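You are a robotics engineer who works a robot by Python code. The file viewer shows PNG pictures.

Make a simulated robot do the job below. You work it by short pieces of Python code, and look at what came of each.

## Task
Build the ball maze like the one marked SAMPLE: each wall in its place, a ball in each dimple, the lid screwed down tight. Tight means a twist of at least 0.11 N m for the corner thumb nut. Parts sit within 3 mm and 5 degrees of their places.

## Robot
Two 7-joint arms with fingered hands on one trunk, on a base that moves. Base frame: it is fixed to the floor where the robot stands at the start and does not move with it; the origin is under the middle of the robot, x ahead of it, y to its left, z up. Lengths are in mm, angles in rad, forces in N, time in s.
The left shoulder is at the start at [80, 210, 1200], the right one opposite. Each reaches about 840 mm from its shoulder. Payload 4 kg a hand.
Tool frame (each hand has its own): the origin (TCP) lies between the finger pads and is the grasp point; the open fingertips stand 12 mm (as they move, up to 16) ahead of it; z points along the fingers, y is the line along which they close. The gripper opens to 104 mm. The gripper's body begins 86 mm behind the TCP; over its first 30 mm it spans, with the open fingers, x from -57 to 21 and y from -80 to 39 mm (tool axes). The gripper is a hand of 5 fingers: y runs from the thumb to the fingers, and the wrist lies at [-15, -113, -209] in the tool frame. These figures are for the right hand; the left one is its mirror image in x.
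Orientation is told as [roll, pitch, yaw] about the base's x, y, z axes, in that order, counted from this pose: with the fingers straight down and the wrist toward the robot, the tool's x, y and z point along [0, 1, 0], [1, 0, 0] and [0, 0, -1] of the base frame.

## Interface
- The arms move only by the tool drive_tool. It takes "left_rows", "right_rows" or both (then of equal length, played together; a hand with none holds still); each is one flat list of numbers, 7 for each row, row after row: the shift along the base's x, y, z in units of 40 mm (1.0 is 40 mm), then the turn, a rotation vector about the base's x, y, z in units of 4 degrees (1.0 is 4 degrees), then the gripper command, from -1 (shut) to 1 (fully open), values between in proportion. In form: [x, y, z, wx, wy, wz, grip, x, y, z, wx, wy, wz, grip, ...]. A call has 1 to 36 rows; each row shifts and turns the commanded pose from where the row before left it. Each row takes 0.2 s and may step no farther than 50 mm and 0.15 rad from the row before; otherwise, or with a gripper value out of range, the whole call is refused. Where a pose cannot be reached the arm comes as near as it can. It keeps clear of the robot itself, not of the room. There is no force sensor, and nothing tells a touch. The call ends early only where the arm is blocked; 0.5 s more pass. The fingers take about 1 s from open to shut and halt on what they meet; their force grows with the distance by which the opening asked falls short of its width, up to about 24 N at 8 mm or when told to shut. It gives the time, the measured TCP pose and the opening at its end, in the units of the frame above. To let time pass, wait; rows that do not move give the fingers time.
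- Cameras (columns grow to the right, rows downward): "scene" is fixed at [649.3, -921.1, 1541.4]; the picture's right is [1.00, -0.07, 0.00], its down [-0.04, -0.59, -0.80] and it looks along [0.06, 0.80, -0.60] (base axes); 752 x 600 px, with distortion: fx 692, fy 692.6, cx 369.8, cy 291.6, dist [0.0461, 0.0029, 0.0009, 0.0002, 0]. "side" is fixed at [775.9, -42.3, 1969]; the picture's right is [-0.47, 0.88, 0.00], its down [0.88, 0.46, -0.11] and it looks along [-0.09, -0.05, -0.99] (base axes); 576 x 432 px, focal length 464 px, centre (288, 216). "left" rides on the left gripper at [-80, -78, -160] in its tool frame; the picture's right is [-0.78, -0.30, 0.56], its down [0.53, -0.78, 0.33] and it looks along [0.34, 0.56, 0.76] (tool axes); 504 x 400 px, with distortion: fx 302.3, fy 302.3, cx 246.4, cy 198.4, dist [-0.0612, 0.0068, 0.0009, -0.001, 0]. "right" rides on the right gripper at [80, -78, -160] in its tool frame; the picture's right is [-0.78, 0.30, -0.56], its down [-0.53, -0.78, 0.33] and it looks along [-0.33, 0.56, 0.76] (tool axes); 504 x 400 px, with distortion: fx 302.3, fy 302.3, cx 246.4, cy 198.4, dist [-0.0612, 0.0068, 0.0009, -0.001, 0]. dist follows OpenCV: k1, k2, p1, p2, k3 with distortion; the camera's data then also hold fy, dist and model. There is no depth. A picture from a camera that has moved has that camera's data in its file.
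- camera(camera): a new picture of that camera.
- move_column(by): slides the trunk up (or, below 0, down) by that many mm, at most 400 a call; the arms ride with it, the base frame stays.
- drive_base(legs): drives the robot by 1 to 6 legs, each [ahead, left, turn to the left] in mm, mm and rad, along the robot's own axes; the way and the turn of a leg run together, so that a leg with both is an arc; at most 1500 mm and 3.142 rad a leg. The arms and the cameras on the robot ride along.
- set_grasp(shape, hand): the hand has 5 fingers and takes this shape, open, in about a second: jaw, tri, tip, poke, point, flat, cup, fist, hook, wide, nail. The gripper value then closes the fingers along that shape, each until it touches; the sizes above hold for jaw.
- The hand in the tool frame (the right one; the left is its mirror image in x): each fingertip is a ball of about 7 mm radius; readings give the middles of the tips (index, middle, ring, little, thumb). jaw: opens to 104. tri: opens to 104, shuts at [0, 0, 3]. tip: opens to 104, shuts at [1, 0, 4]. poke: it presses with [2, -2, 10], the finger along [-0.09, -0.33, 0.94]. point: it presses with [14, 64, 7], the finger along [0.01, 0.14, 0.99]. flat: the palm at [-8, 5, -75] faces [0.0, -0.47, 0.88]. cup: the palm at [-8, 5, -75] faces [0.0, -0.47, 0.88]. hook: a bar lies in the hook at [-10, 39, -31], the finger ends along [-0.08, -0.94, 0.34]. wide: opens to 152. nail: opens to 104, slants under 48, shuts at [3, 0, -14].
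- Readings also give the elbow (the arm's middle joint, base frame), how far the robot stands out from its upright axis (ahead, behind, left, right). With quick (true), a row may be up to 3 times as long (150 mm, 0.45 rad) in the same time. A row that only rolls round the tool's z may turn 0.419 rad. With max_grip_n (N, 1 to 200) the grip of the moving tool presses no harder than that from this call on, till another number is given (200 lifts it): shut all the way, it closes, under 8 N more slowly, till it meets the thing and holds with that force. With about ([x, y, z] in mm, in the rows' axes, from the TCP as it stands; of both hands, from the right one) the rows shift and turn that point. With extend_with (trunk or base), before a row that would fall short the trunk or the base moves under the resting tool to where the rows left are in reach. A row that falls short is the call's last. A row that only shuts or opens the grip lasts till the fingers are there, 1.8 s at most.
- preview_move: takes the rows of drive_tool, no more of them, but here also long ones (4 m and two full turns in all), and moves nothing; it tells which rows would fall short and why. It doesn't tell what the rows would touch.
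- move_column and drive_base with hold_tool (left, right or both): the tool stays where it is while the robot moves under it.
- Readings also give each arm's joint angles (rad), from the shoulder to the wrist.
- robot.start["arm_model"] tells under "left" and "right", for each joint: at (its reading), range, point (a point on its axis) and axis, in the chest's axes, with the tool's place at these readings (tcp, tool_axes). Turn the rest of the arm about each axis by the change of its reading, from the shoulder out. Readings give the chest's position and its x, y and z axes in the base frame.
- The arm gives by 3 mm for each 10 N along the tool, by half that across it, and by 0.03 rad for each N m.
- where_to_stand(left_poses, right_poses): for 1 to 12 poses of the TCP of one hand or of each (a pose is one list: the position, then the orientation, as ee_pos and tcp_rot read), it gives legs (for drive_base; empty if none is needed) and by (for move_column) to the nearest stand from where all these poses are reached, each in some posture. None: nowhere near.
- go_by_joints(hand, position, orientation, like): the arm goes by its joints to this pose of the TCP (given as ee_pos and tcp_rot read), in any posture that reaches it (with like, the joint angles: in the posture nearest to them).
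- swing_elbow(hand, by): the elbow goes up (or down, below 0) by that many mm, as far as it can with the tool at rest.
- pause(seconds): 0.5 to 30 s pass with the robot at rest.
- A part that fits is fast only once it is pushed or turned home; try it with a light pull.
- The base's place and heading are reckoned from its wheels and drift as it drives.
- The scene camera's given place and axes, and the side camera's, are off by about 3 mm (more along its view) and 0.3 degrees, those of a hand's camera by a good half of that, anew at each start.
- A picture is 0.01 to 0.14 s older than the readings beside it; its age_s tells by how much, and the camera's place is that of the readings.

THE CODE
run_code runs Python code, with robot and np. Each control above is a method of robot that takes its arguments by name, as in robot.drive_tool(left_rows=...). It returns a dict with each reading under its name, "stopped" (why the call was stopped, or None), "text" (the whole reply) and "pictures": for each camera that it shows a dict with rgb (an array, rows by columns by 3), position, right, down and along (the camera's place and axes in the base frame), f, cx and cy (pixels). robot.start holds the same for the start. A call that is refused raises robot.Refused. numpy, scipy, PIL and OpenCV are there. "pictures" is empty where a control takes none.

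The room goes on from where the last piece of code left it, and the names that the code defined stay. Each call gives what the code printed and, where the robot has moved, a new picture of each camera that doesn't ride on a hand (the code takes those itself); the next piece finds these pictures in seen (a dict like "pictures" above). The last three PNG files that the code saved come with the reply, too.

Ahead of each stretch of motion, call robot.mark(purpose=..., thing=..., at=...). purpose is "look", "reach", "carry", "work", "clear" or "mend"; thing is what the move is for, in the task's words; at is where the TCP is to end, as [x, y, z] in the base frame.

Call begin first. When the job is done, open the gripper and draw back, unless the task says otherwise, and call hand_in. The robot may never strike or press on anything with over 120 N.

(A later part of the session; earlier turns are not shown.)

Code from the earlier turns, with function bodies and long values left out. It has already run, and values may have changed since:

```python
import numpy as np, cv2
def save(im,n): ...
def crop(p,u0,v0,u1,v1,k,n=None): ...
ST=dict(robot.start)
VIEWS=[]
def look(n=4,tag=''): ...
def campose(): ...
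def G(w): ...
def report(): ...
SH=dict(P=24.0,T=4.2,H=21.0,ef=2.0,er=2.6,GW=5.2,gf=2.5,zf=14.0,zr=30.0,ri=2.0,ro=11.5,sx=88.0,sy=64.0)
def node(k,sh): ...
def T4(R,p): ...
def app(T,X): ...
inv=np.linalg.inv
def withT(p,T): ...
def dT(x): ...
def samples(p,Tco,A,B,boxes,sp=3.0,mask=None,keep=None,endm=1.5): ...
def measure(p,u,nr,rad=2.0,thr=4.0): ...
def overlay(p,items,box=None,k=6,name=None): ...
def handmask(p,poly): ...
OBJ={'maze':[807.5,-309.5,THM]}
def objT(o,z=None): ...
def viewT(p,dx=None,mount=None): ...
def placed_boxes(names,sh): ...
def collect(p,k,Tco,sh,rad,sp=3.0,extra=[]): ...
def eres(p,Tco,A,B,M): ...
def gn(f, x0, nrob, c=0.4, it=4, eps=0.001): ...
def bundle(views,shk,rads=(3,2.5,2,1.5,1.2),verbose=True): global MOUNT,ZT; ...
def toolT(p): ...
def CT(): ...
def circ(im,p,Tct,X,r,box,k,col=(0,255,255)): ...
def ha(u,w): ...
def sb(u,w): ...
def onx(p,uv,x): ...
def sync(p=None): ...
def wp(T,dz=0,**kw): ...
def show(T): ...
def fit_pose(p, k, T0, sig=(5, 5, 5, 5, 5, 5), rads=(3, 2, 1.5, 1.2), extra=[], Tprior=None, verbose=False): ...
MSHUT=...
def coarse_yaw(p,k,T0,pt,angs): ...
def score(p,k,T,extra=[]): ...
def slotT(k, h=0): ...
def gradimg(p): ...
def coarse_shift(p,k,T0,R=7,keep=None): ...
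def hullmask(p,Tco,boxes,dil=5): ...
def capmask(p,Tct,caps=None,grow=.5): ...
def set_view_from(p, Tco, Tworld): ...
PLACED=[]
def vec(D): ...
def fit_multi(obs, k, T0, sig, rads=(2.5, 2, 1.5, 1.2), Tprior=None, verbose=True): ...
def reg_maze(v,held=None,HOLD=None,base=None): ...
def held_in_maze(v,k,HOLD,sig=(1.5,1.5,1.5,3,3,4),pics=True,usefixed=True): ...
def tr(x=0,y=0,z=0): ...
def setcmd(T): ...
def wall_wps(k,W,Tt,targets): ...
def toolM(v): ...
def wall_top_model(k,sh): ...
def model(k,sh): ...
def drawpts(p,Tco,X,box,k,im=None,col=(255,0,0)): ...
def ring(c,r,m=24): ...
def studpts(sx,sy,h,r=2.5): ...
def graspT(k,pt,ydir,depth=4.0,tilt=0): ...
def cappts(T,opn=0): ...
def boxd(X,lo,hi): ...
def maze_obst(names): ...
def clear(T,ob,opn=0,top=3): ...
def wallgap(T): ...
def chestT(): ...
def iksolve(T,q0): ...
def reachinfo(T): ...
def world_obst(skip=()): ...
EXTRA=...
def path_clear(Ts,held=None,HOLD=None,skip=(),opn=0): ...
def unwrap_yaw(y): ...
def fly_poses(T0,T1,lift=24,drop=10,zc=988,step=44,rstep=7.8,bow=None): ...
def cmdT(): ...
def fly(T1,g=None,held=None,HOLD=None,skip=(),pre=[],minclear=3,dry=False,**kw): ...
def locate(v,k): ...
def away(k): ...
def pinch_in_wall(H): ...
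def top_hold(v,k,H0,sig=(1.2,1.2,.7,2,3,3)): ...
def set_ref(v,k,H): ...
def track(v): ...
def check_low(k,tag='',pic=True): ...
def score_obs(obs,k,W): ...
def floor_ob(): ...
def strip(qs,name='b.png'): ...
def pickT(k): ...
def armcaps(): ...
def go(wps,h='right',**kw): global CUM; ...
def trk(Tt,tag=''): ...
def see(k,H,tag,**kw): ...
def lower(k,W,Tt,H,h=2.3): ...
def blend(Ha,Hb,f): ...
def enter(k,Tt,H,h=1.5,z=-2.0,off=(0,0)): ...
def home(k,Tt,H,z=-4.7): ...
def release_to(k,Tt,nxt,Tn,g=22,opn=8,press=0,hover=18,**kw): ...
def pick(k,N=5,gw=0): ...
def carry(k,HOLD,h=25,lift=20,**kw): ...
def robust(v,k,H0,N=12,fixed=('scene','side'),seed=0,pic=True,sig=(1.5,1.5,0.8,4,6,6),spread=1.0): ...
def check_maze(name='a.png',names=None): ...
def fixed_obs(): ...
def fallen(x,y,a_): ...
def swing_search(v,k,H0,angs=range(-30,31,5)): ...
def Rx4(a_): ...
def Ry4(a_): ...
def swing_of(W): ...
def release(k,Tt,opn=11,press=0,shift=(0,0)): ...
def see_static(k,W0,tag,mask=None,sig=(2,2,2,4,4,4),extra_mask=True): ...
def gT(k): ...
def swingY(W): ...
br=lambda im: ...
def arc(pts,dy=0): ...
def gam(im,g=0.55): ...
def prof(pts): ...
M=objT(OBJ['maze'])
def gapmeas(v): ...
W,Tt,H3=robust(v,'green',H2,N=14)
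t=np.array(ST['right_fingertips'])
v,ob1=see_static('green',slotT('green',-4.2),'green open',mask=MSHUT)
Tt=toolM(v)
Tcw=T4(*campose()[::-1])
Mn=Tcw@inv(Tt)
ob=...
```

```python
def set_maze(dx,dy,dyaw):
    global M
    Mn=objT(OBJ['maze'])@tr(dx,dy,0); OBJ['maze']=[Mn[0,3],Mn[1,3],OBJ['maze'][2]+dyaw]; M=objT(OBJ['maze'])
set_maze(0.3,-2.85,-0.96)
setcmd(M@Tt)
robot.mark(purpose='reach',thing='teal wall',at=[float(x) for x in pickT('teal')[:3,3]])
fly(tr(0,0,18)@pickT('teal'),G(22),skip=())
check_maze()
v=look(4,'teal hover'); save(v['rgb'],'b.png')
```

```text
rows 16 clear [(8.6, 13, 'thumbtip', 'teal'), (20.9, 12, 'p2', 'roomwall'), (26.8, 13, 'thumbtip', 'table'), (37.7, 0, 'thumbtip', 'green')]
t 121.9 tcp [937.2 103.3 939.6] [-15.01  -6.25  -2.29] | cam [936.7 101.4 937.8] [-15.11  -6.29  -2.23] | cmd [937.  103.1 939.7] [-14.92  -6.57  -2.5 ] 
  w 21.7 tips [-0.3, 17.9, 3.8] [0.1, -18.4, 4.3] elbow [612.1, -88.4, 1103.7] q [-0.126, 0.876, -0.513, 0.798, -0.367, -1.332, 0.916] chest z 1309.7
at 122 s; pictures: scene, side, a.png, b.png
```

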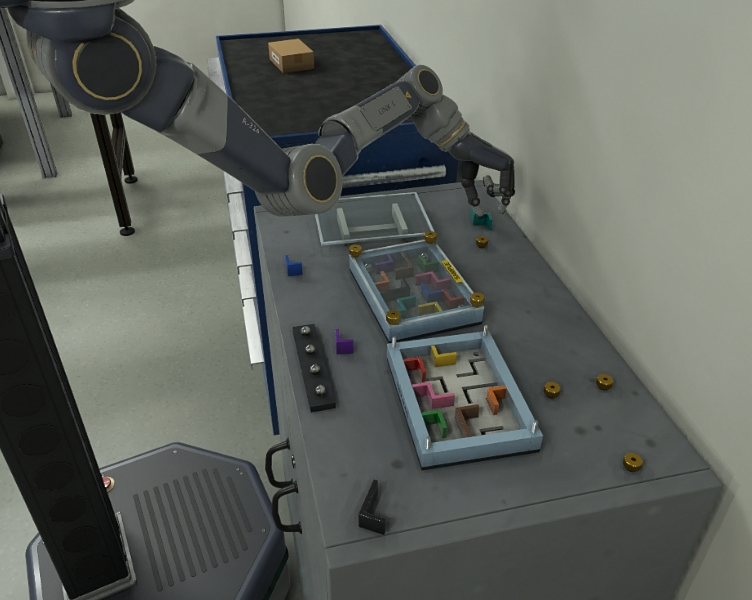

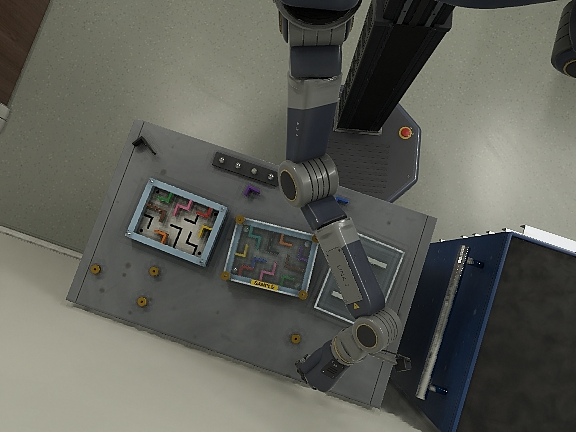

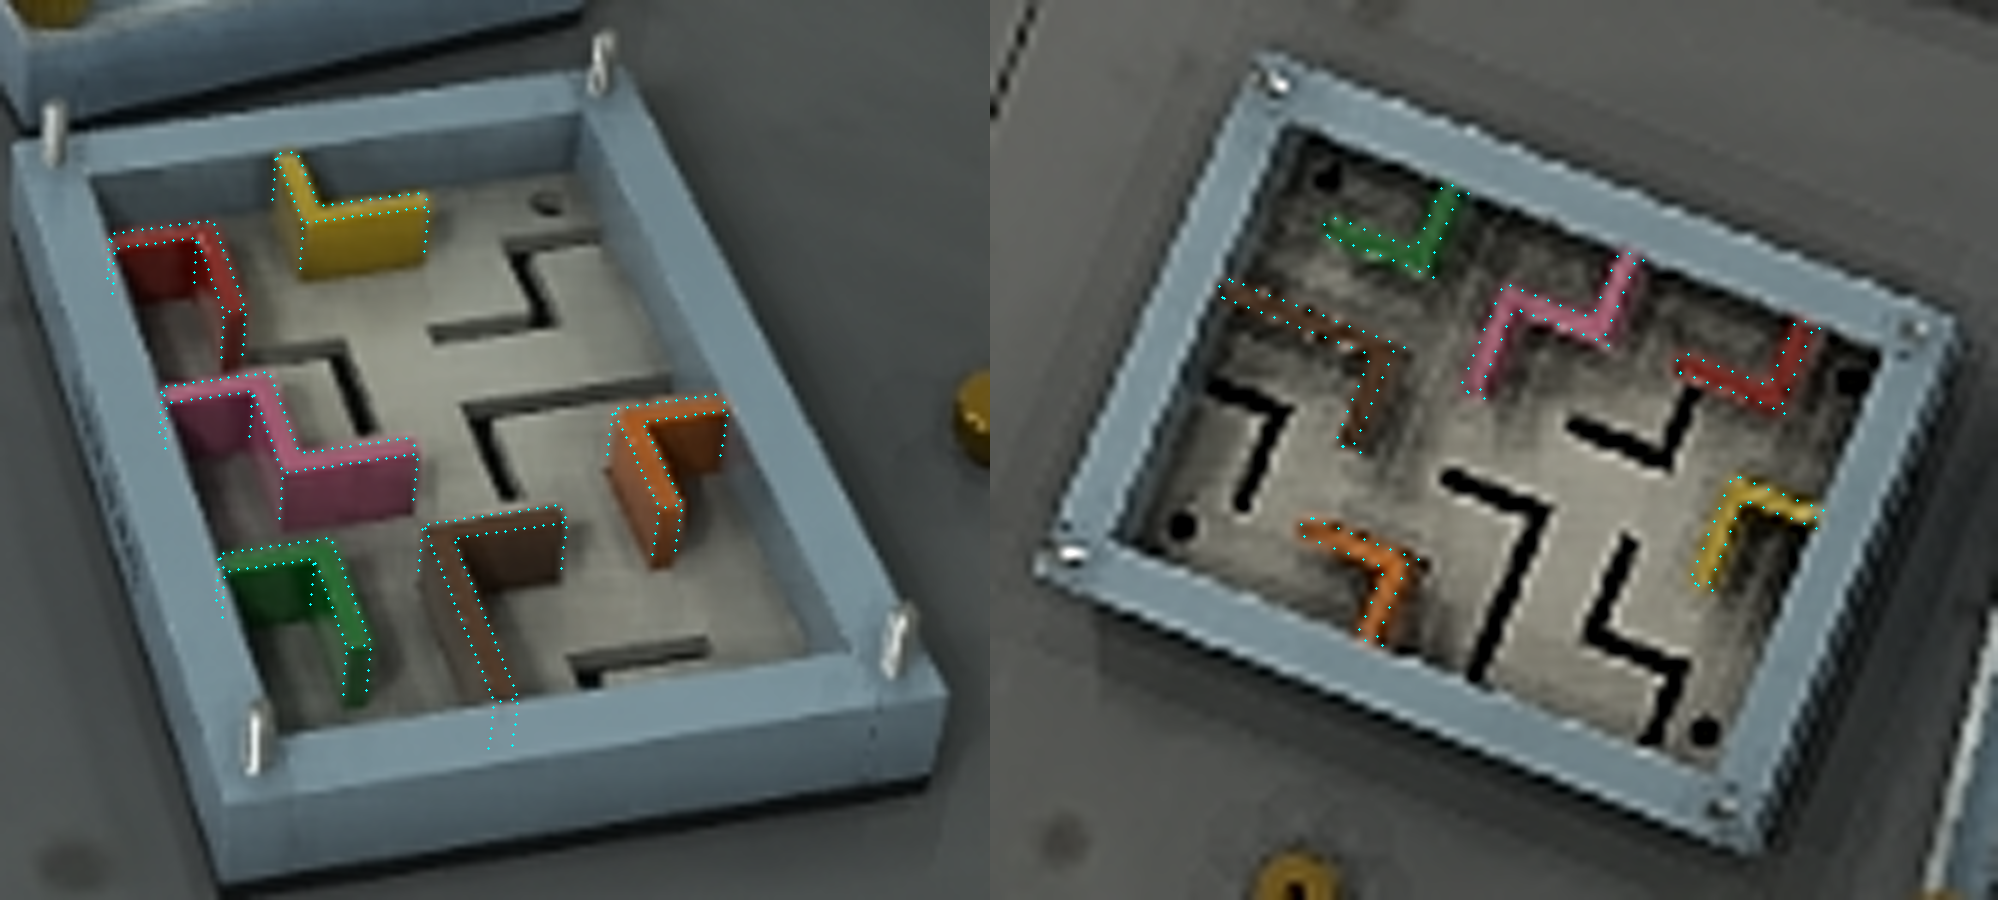

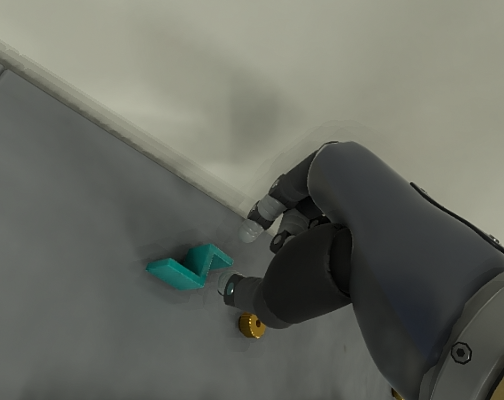

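```python
ob=maze_obst(PLACED)
for k_ in ['teal','blue','purple','black']:
    T=slotT(k_,-4.2)@gT(k_); print(k_,clear(T,ob,0),clear(T,ob,5),reachinfo(M@T)); ob=ob+[o for o in maze_obst([k_]) if o[0]==k_]
k='teal'
robot.mark(purpose='reach',thing='teal wall',at=[float(x) for x in pickT('teal')[:3,3]])
HOLD=pick(k)
```

```text
teal [(1.5, 'thumbtip', 'rim'), (2.3, 'idxtip', 'rim'), (4.2, 'idxtip', 'rim')] [(-0.2, 'idxtip', 'rim'), (1.6, 'thumbtip', 'rim'), (2.2, 'idxtip', 'rim')] 489
blue [(1.1, 'thumbtip', 'red'), (3.3, 'idxtip', 'red'), (5.3, 'thumbtip', 'red')] [(1.4, 'thumbtip', 'red'), (2.8, 'thumbtip', 'red'), (3.9, 'thumbtip', 'yellow')] 385
purple [(1.1, 'thumbtip', 'rim'), (1.8, 'idxtip', 'rim'), (1.8, 'thumbtip', 'brown')] [(-2.6, 'thumbtip', 'brown'), (1.3, 'thumbtip', 'rim'), (1.5, 'idxtip', 'rim')] 401
black [(4.8, 'thumbtip', 'pink'), (7.4, 'idxtip', 'orange'), (7.4, 'idxtip', 'orange')] [(2.0, 'thumbtip', 'pink'), (3.8, 'idxtip', 'orange'), (3.8, 'idxtip', 'orange')] 360
 fit teal n 157 mad 0.21 sd [0.25 0.35 0.47 0.19 0.17 0.2 ]
 off from map [-0.24  1.16 -0.19  0.02  0.12  0.13]
 fit teal n 144 mad 0.26 sd [0.27 0.36 0.45 0.19 0.17 0.21]
 off from map [-1.67 -0.8   0.01  0.02  0.   -0.17]
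 pinch centre error [0.3  0.06 0.98]
t 123.9 tcp [937.1 103.8 923. ] [-14.61  -6.65  -2.41] | cam [938.4 103.8 923.2] [-14.64  -6.78  -2.41] | cmd [936.7 103.  922.7] [-14.66  -6.77  -2.22] 
  w 0.1 tips [0.8, 6.2, 3.4] [0.1, -10.4, 3.3] elbow [610.6, -91.0, 1102.1] q [-0.133, 0.864, -0.517, 0.761, -0.38, -1.288, 0.953] chest z 1309.7
 hold vs plan [ 0.98 -0.18 -1.18 -0.11  0.35  0.69] score 0.71 [-0.95 12.16 18.71]
at 124 s; pictures: scene, side, b.png
```

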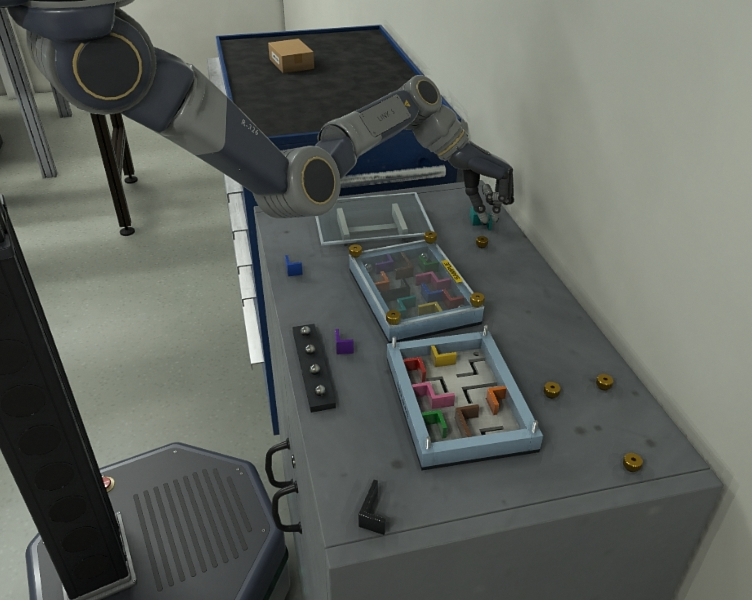

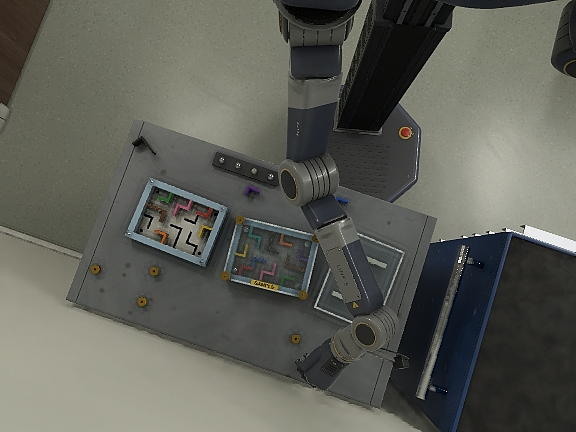

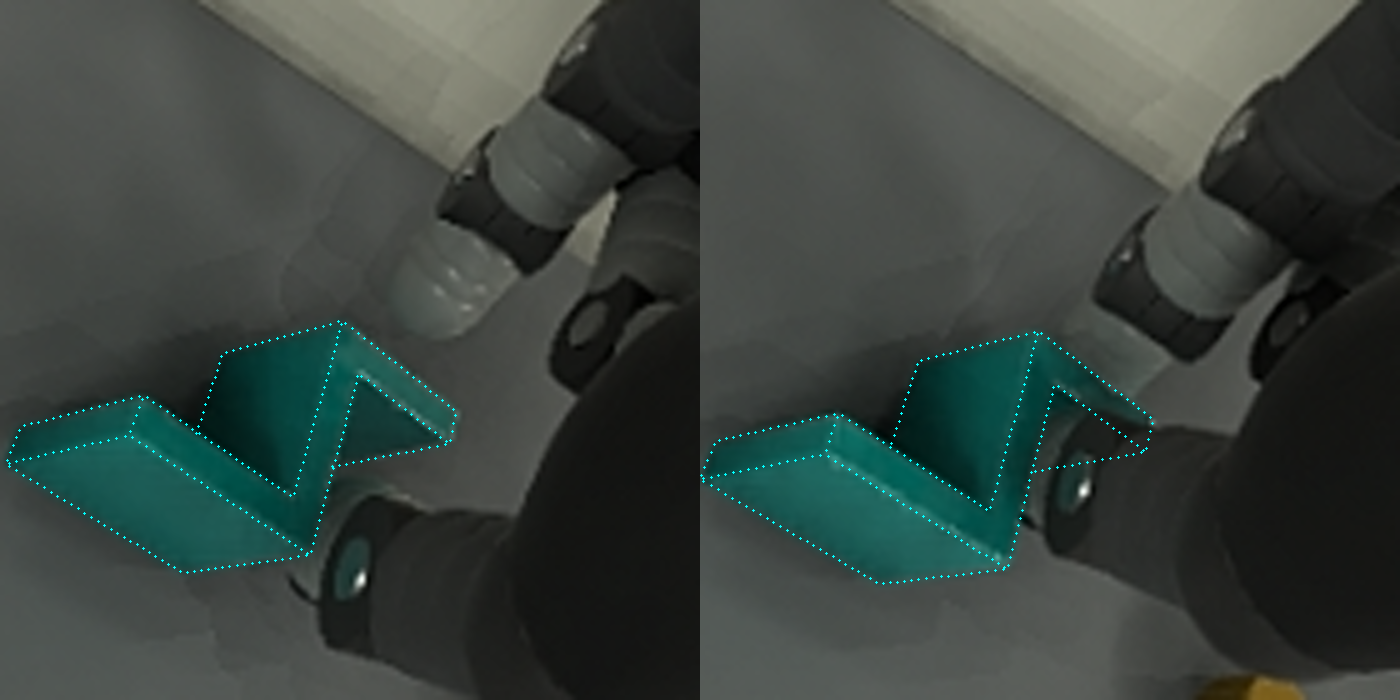

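```python
W,Tt,H=carry(k,HOLD)
```

```text
rows 17 clear [(7.8, 14, 'held', 'rim'), (15.0, 9, 'held', 'snut'), (15.5, 12, 'held', 'stud'), (19.0, 14, 'held', 'yellow')]
t 128.3 tcp [ 844.5 -244.5  960.5] [-15.07  -6.13  94.08] | cam [ 844.5 -244.2  959.9] [-15.05  -6.15  94.16] | cmd [ 842.9 -244.6  959.7] [-15.04  -6.22  94.35] 
  w 0.1 tips [2.2, 5.7, 5.0] [-0.6, -8.9, 3.2] elbow [538.9, -300.6, 1060.5] q [1.096, 0.654, -0.428, 1.218, 1.082, -1.799, -1.817] chest z 1310.1
 fit maze n 913 mad 0.1 sd [0.04 0.05 0.1  0.06 0.09 0.03]
 fit teal n [139, 64] mad 0.19 sd [0.19 0.28 0.3  0.48 0.28 0.23]
  by hold   [-1.04 -0.65 25.55  0.2   0.05 -0.31] 
  hand only [-0.52 -0.09 25.01  1.62 -0.75  2.44] 
  best      [-0.27 -0.57 25.5   1.42 -0.75  2.49] scores [0.69, 0.69, 0.69, 0.69] 
  hold [ 1.75 -0.09 -1.23  1.14 -0.43  3.49] [-0.86 12.54 18.51] tipmid [-0.8 12.9 17.8]
  offset(maze axes) [0. 0. 0.]
at 128 s; pictures: scene, side, a.png
```

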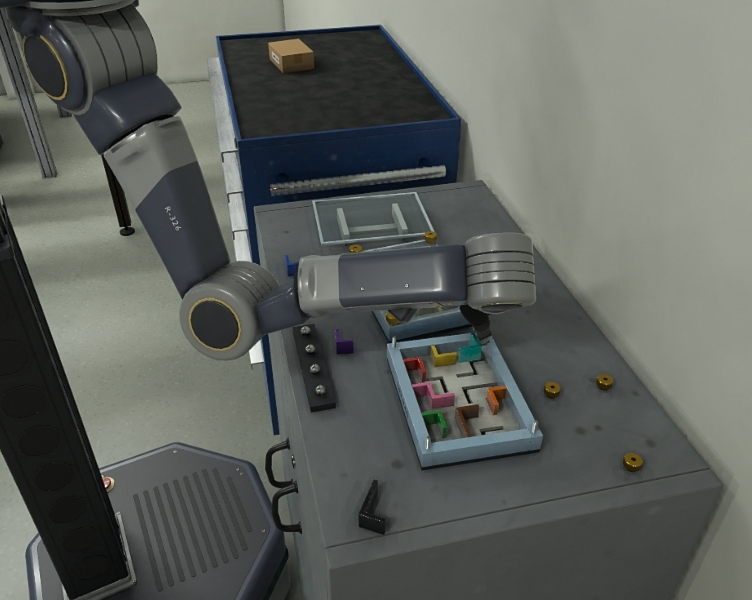

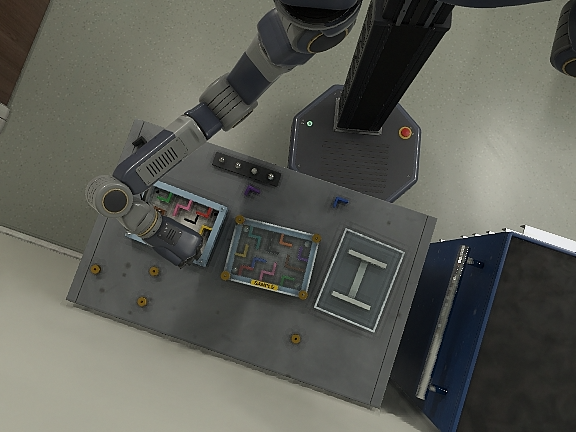

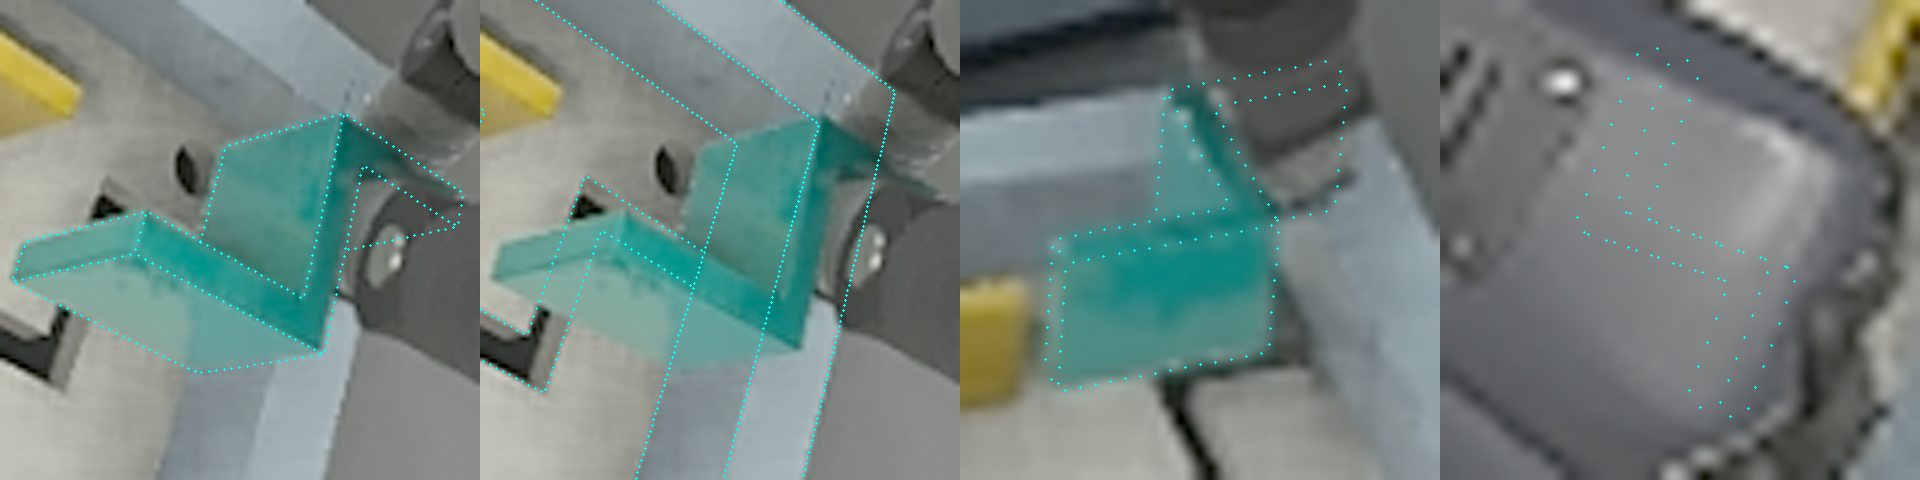

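```python
print(clear(slotT(k,-4.2)@inv(H),maze_obst(PLACED),0))
W,Tt,H=lower(k,W,Tt,H,h=2.5)
```

```text
[(1.3, 'idxtip', 'rim'), (1.4, 'thumbtip', 'rim'), (3.8, 'idxtip', 'rim')]
t 129.5 tcp [ 845.7 -245.8  936.1] [-13.52  -6.88  91.44] | cam [ 844.  -244.4  937.9] [-13.71  -6.91  91.59] | cmd [ 844.9 -244.6  937. ] [-13.76  -6.94  91.4 ] 
  w 0.1 tips [0.9, 6.1, 5.2] [0.7, -8.8, 3.2] elbow [534.0, -296.2, 1056.7] q [1.096, 0.63, -0.424, 1.171, 1.059, -1.751, -1.829] chest z 1310.1
 fit maze n 1065 mad 0.09 sd [0.04 0.04 0.08 0.05 0.08 0.03]
 fit teal n [139, 61] mad 0.22 sd [0.19 0.3  0.34 0.44 0.25 0.21]
  by hold   [-0.08 -1.31  2.44 -0.11 -0.11  0.02] 
  hand only [-0.63 -1.58  2.38 -0.76  0.36 -1.23] 
  best      [-0.59 -1.63  2.43 -0.8   0.35 -1.26] scores [0.69, 0.69, 0.69, 0.69] 
  hold [ 1.26 -0.45 -1.25  0.44  0.02  2.22] [-0.78 12.63 18.67] tipmid [-1.  13.1 17.9]
  offset(maze axes) [-0.12 -0.76 -0.09]
at 130 s; pictures: scene, side, a.png
```

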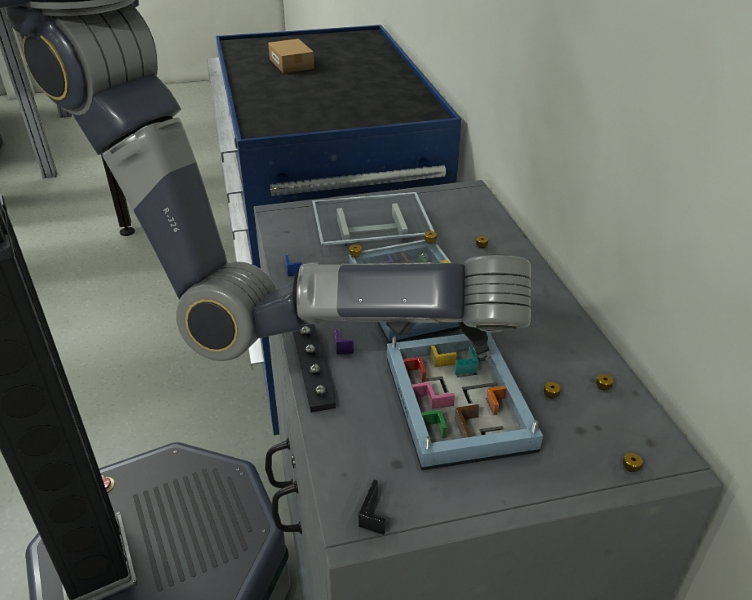

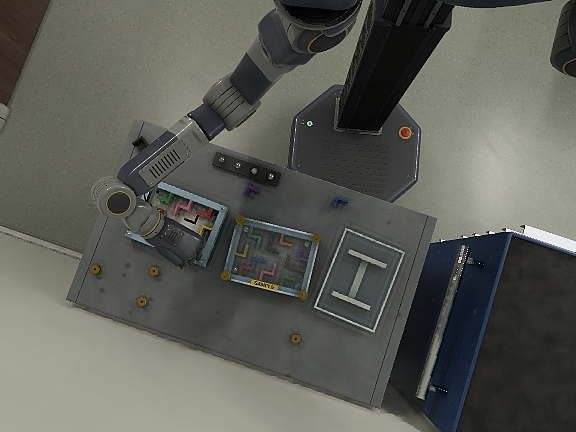

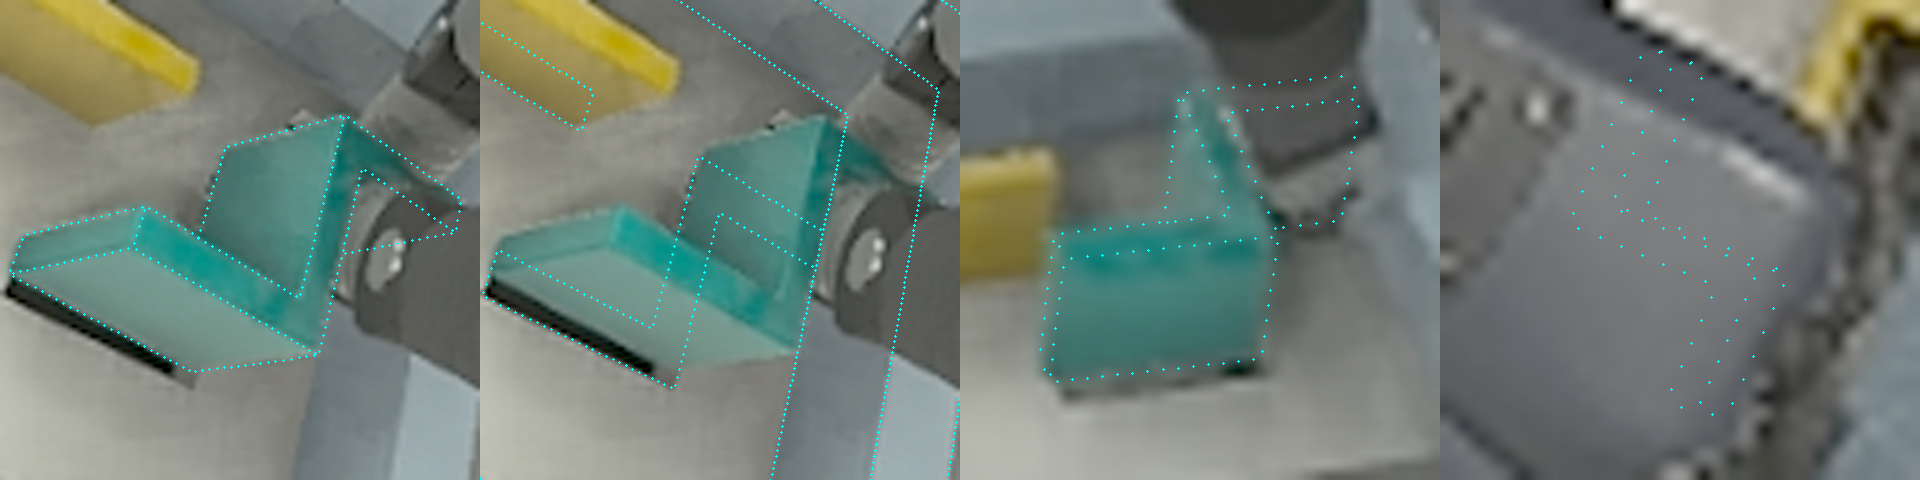

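```python
def centre(k,Tt,H,h=1.5,off=(0,0)):
    go(wall_wps(k,Tt@H,Tt,[(off[0],off[1],h,5)])+[dict()]); report()
    return see(k,H,'centred',spread=.5)
W,Tt,H=centre(k,Tt,H,1.4)
```

```text
t 130.3 tcp [ 844.1 -246.3  935.1] [-14.32  -6.7   92.82] | cam [ 845.8 -244.1  935.3] [-14.36  -6.7   92.96] | cmd [ 845.4 -244.6  936. ] [-14.48  -6.54  92.76] 
  w 0.1 tips [0.9, 6.1, 5.2] [0.7, -8.8, 3.2] elbow [531.3, -300.5, 1057.5] q [1.093, 0.635, -0.428, 1.159, 1.065, -1.752, -1.857] chest z 1310.1
 fit maze n 1159 mad 0.15 sd [0.04 0.04 0.08 0.05 0.07 0.03]
 fit teal n [113, 63] mad 0.27 sd [0.31 0.3  0.35 0.57 0.39 0.36]
  by hold   [-0.92  0.51  1.29  0.01  0.27  0.12] 
  hand only [-2.27 -0.25  1.76 -0.78  0.41 -6.61] 
  best      [-2.13 -0.27  1.53 -0.93 -0.31 -5.5 ] scores [0.47, 0.4, 0.4, 0.37] 
  hold [ 0.07 -1.27 -1.02 -0.49 -0.56 -3.41] [-0.68 13.09 18.65] tipmid [-0.9 13.5 17.9]
  offset(maze axes) [-0.96 -0.26 -0.19]
at 130 s; pictures: scene, side, a.png
```

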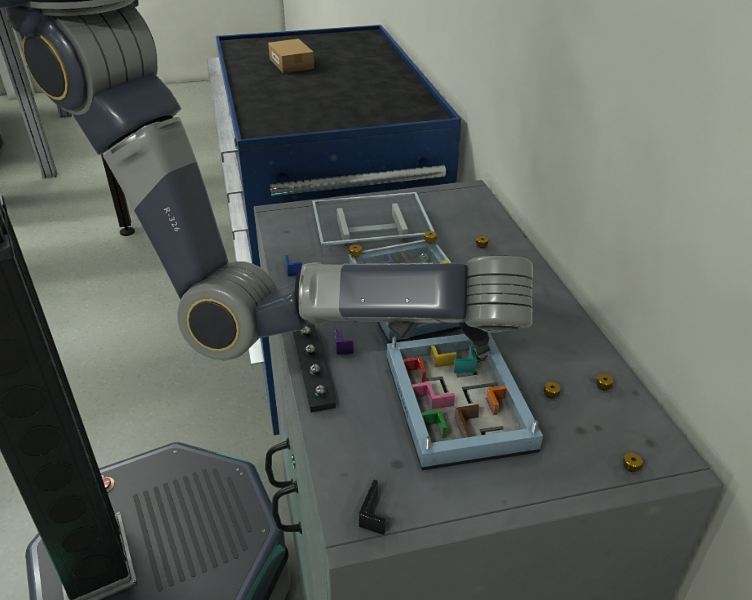

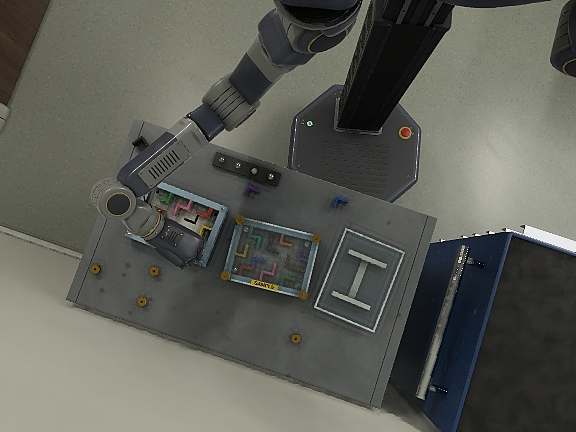

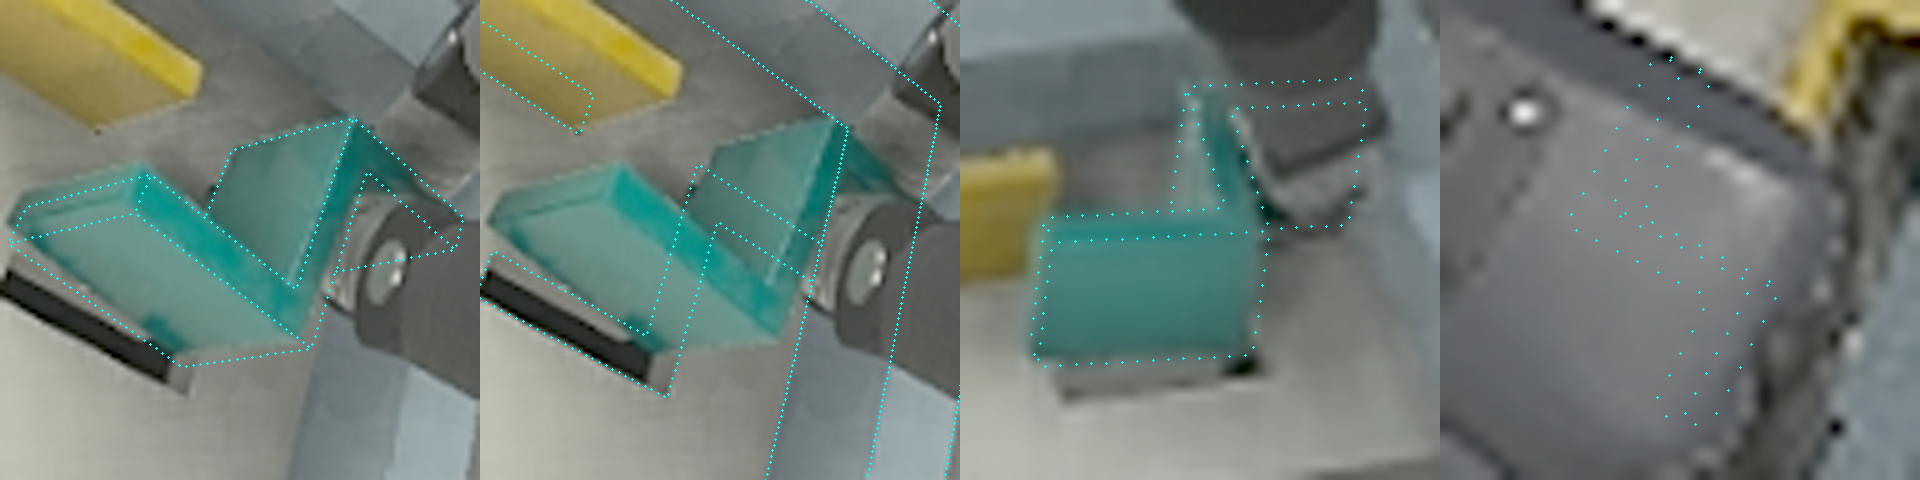

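```python
v=look(4,'teal again'); reg_maze(v,k,H); W,Tt,H1=robust(v,k,H,N=24,spread=1.3); report()
W,Tt,H1=robust(v,k,H1,N=8,spread=.5)
save(np.hstack([gam(crop(q,165,180,295,310,5)) for q in VIEWS[-3:]]),'b.png')
```

```text
fit maze n 1178 mad 0.14 sd [0.04 0.04 0.08 0.05 0.07 0.03]
 fit teal n [140, 63] mad 0.17 sd [0.21 0.25 0.31 0.41 0.27 0.23]
  by hold   [-2.13 -0.27  1.53 -0.93 -0.31 -5.5 ] 
  hand only [-3.26  0.32  1.47 -0.59  2.02 -7.7 ] 
  best      [-3.25  0.28  1.5  -0.63  2.04 -7.7 ] scores [0.73, 0.73, 0.73, 0.73] 
  hold [-1.07 -0.77 -1.06 -0.22  1.81 -5.6 ] [-0.76 12.71 18.62] tipmid [-1.  13.1 17.8]
t 130.3 tcp [ 844.1 -246.3  935.1] [-14.32  -6.7   92.82] | cam [ 845.8 -244.1  935.3] [-14.36  -6.7   92.96] | cmd [ 845.4 -244.6  936. ] [-14.48  -6.54  92.76] 
  w 0.1 tips [0.9, 6.1, 5.2] [0.7, -8.8, 3.2] elbow [531.3, -300.5, 1057.5] q [1.093, 0.635, -0.428, 1.159, 1.065, -1.752, -1.857] chest z 1310.1
 fit teal n [141, 63] mad 0.16 sd [0.2  0.25 0.31 0.4  0.27 0.23]
  by hold   [-3.25  0.28  1.5  -0.63  2.04 -7.7 ] 
  hand only [-3.35  0.45  1.3  -0.54  2.03 -7.73] 
  best      [-3.31  0.3   1.44 -0.61  2.08 -7.67] scores [0.73, 0.73, 0.73, 0.73] 
  hold [-1.13 -0.74 -1.11 -0.21  1.85 -5.57] [-0.71 12.69 18.68] tipmid [-1.  13.1 17.9]
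at 130 s; pictures: a.png, b.png
```

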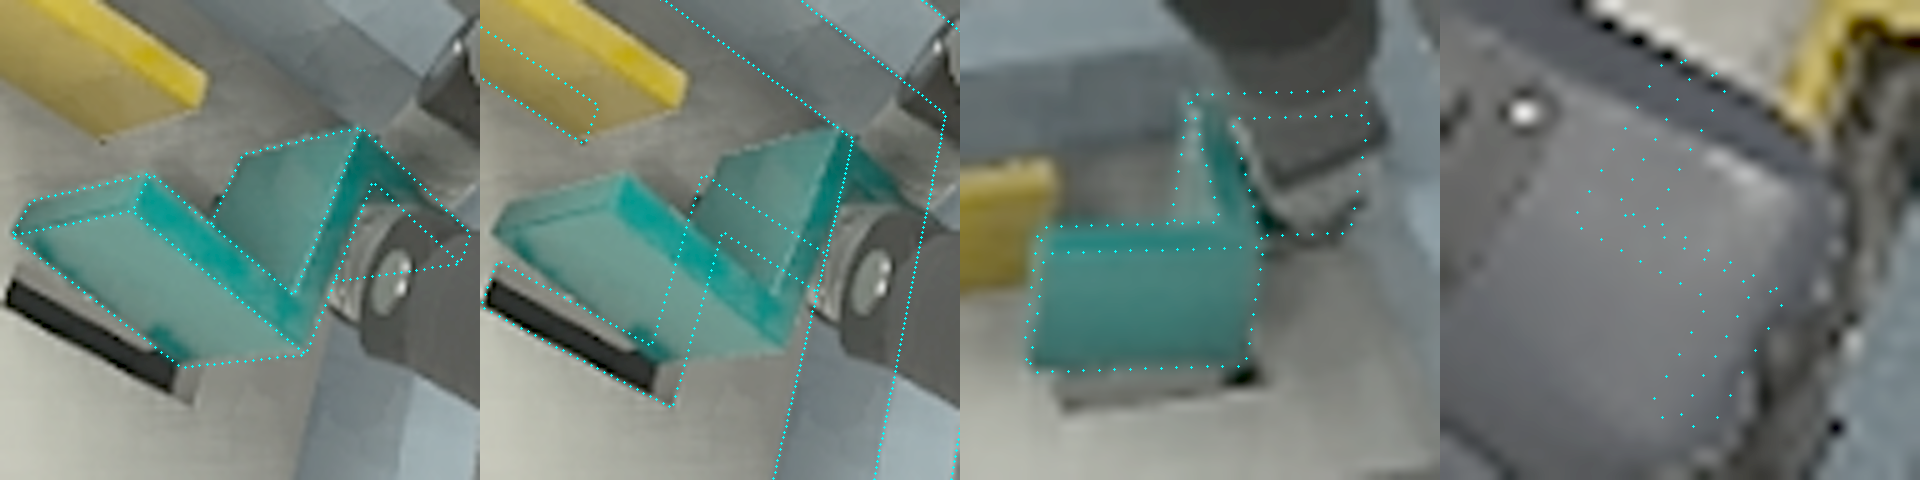

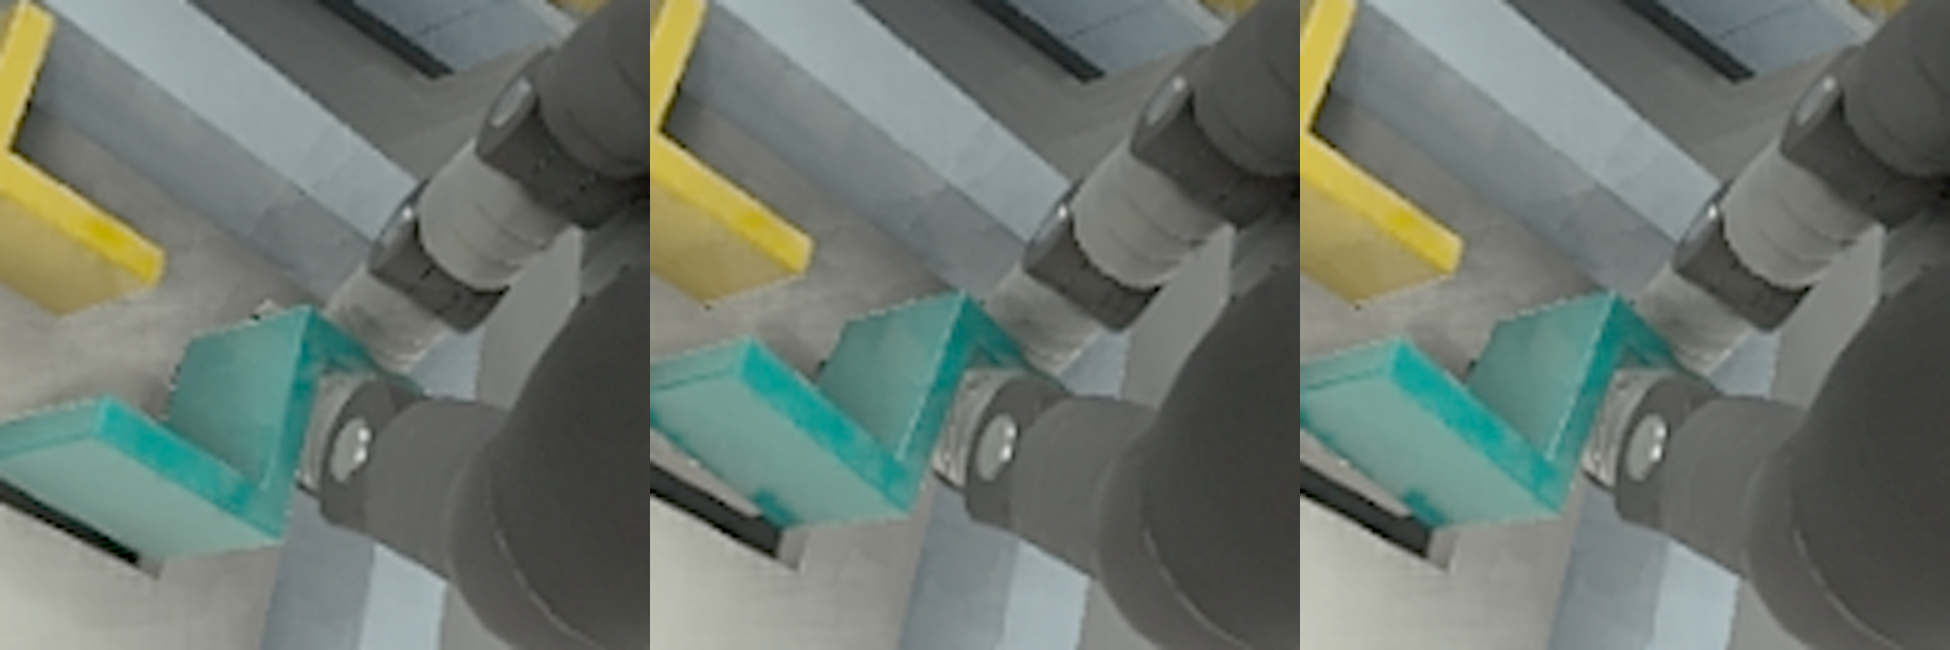

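```python
H=H1
# go 80% of the twist, since the pinch may give some of it back
Hb=blend(H,HOLD,0.2) if False else H
print(clear(slotT(k,-4.2)@inv(H),maze_obst(PLACED),0))
go(wall_wps(k,Tt@H,Tt,[(0,-0.35,1.5,5)])[:1]+[dict()]) if False else None
w_=wall_wps(k,Tt@H,Tt,[(0,-0.35,1.5,5)]); w_[0]['rstep']=3.0
go(w_+[dict()]); report()
W,Tt,H=see(k,H,'squared',N=20,spread=1.2)
```

```text
[(0.1, 'thumbtip', 'rim'), (2.4, 'idxtip', 'rim'), (3.9, 'idxtip', 'rim')]
t 131.5 tcp [ 844.  -245.4  936. ] [-14.78  -4.41 100.44] | cam [ 844.5 -245.4  936.3] [-14.81  -4.54 100.52] | cmd [ 844.9 -244.5  936.1] [-15.08  -4.72 100.62] 
  w 0.1 tips [1.1, 6.2, 4.1] [0.7, -8.8, 3.2] elbow [544.4, -305.4, 1066.3] q [1.077, 0.681, -0.457, 1.115, 1.061, -1.803, -1.953] chest z 1310.1
 fit maze n 1028 mad 0.08 sd [0.04 0.03 0.08 0.05 0.07 0.02]
 fit teal n [142, 54] mad 0.19 sd [0.21 0.29 0.37 0.4  0.26 0.21]
  by hold   [ 0.14 -1.47  1.94 -0.21 -0.31 -0.18] 
  hand only [ 0.8  -1.3   2.4   0.36  0.01  3.16] 
  best      [ 0.81 -1.29  2.4   0.38  0.01  3.12] scores [0.69, 0.68, 0.67, 0.66] 
  hold [-0.43 -0.62 -0.68  0.46  2.13 -2.27] [-0.75 12.76 18.09] tipmid [-1.  12.9 17.8]
  offset(maze axes) [-0.91 -1.29  0.2 ]
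at 132 s; pictures: scene, side, a.png
```

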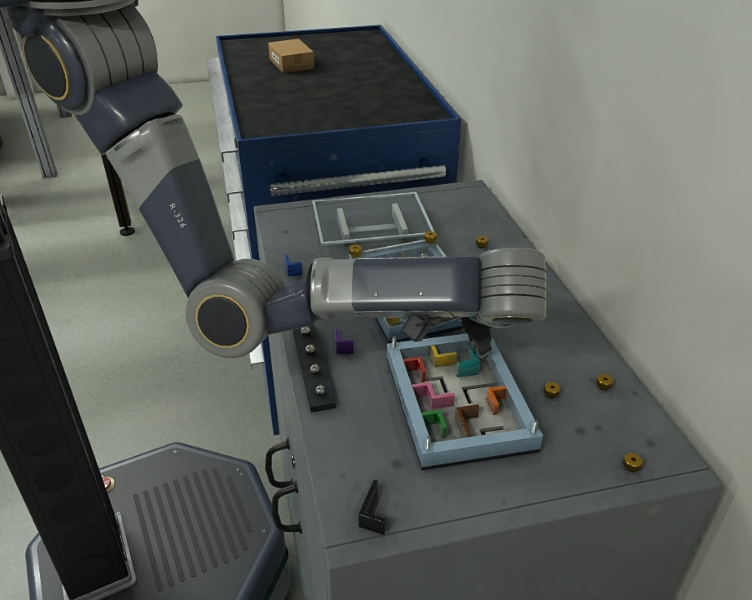

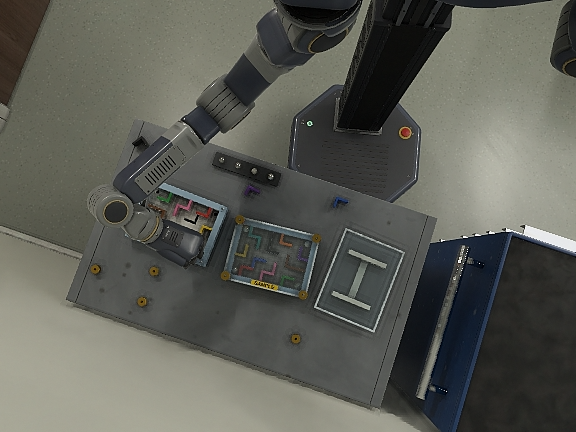

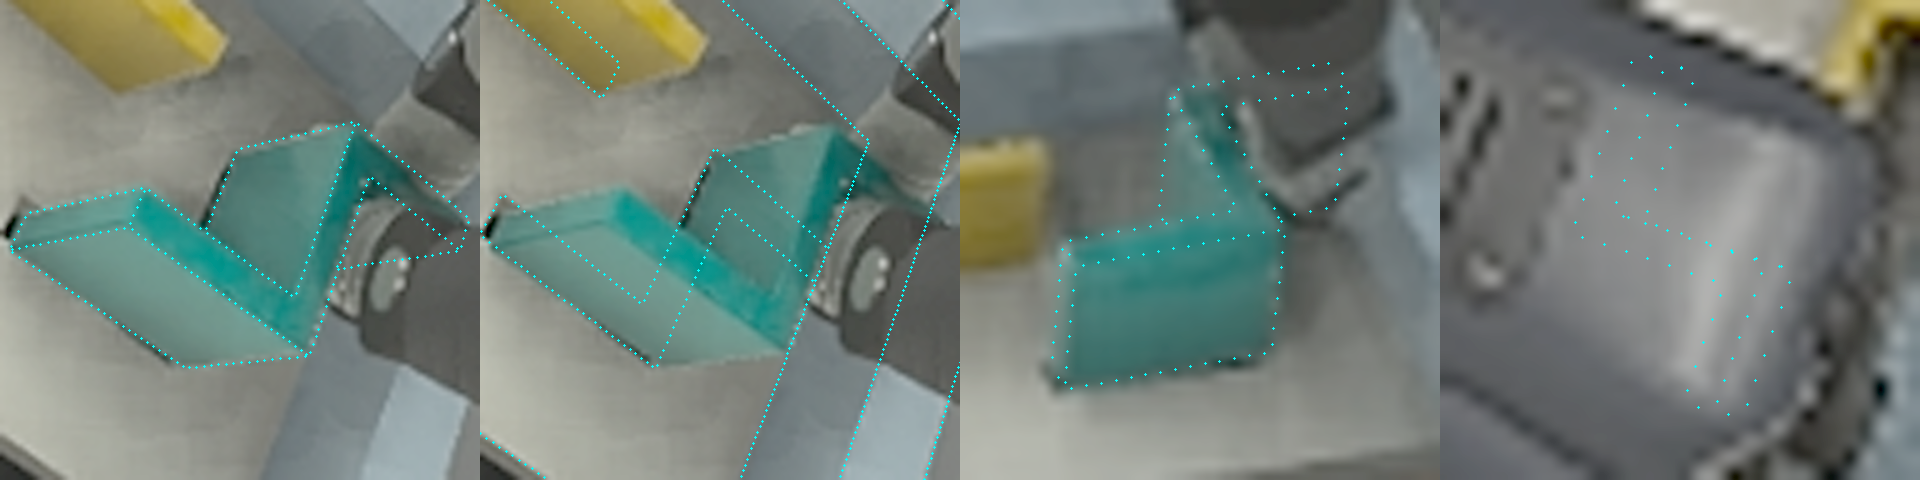

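```python
W,Tt,H=enter(k,Tt,H,h=1.6,z=-1.8,off=(0,-0.15))
```

```text
t 132.8 tcp [ 845.8 -245.4  932.1] [-14.67  -4.41  97.4 ] | cam [ 846.8 -244.6  932.9] [-14.7   -4.5   97.44] | cmd [ 845.3 -244.5  932.2] [-14.47  -4.44  97.26] 
  w 0.1 tips [1.1, 6.2, 4.1] [0.7, -8.8, 3.2] elbow [541.7, -300.4, 1062.3] q [1.077, 0.661, -0.449, 1.127, 1.049, -1.77, -1.92] chest z 1310.1
 fit maze n 1112 mad 0.08 sd [0.04 0.03 0.07 0.05 0.07 0.02]
 fit teal n [107, 44] mad 0.2 sd [0.36 0.4  0.4  0.53 0.4  0.23]
  by hold   [-0.15  0.53 -1.48  0.22 -0.01  0.12] 
  hand only [-0.17  0.91 -2.05 -0.14 -0.3  -0.45] 
  best      [-0.06  0.78 -1.91 -0.16 -0.37 -0.46] scores [0.68, 0.68, 0.67, 0.67] 
  hold [-0.34 -0.38 -1.12  0.06  1.78 -2.85] [-0.85 12.38 18.61] tipmid [-1.1 12.6 18.3]
  offset(maze axes) [-1.09 -0.7   0.57]
at 133 s; pictures: scene, side, a.png
```

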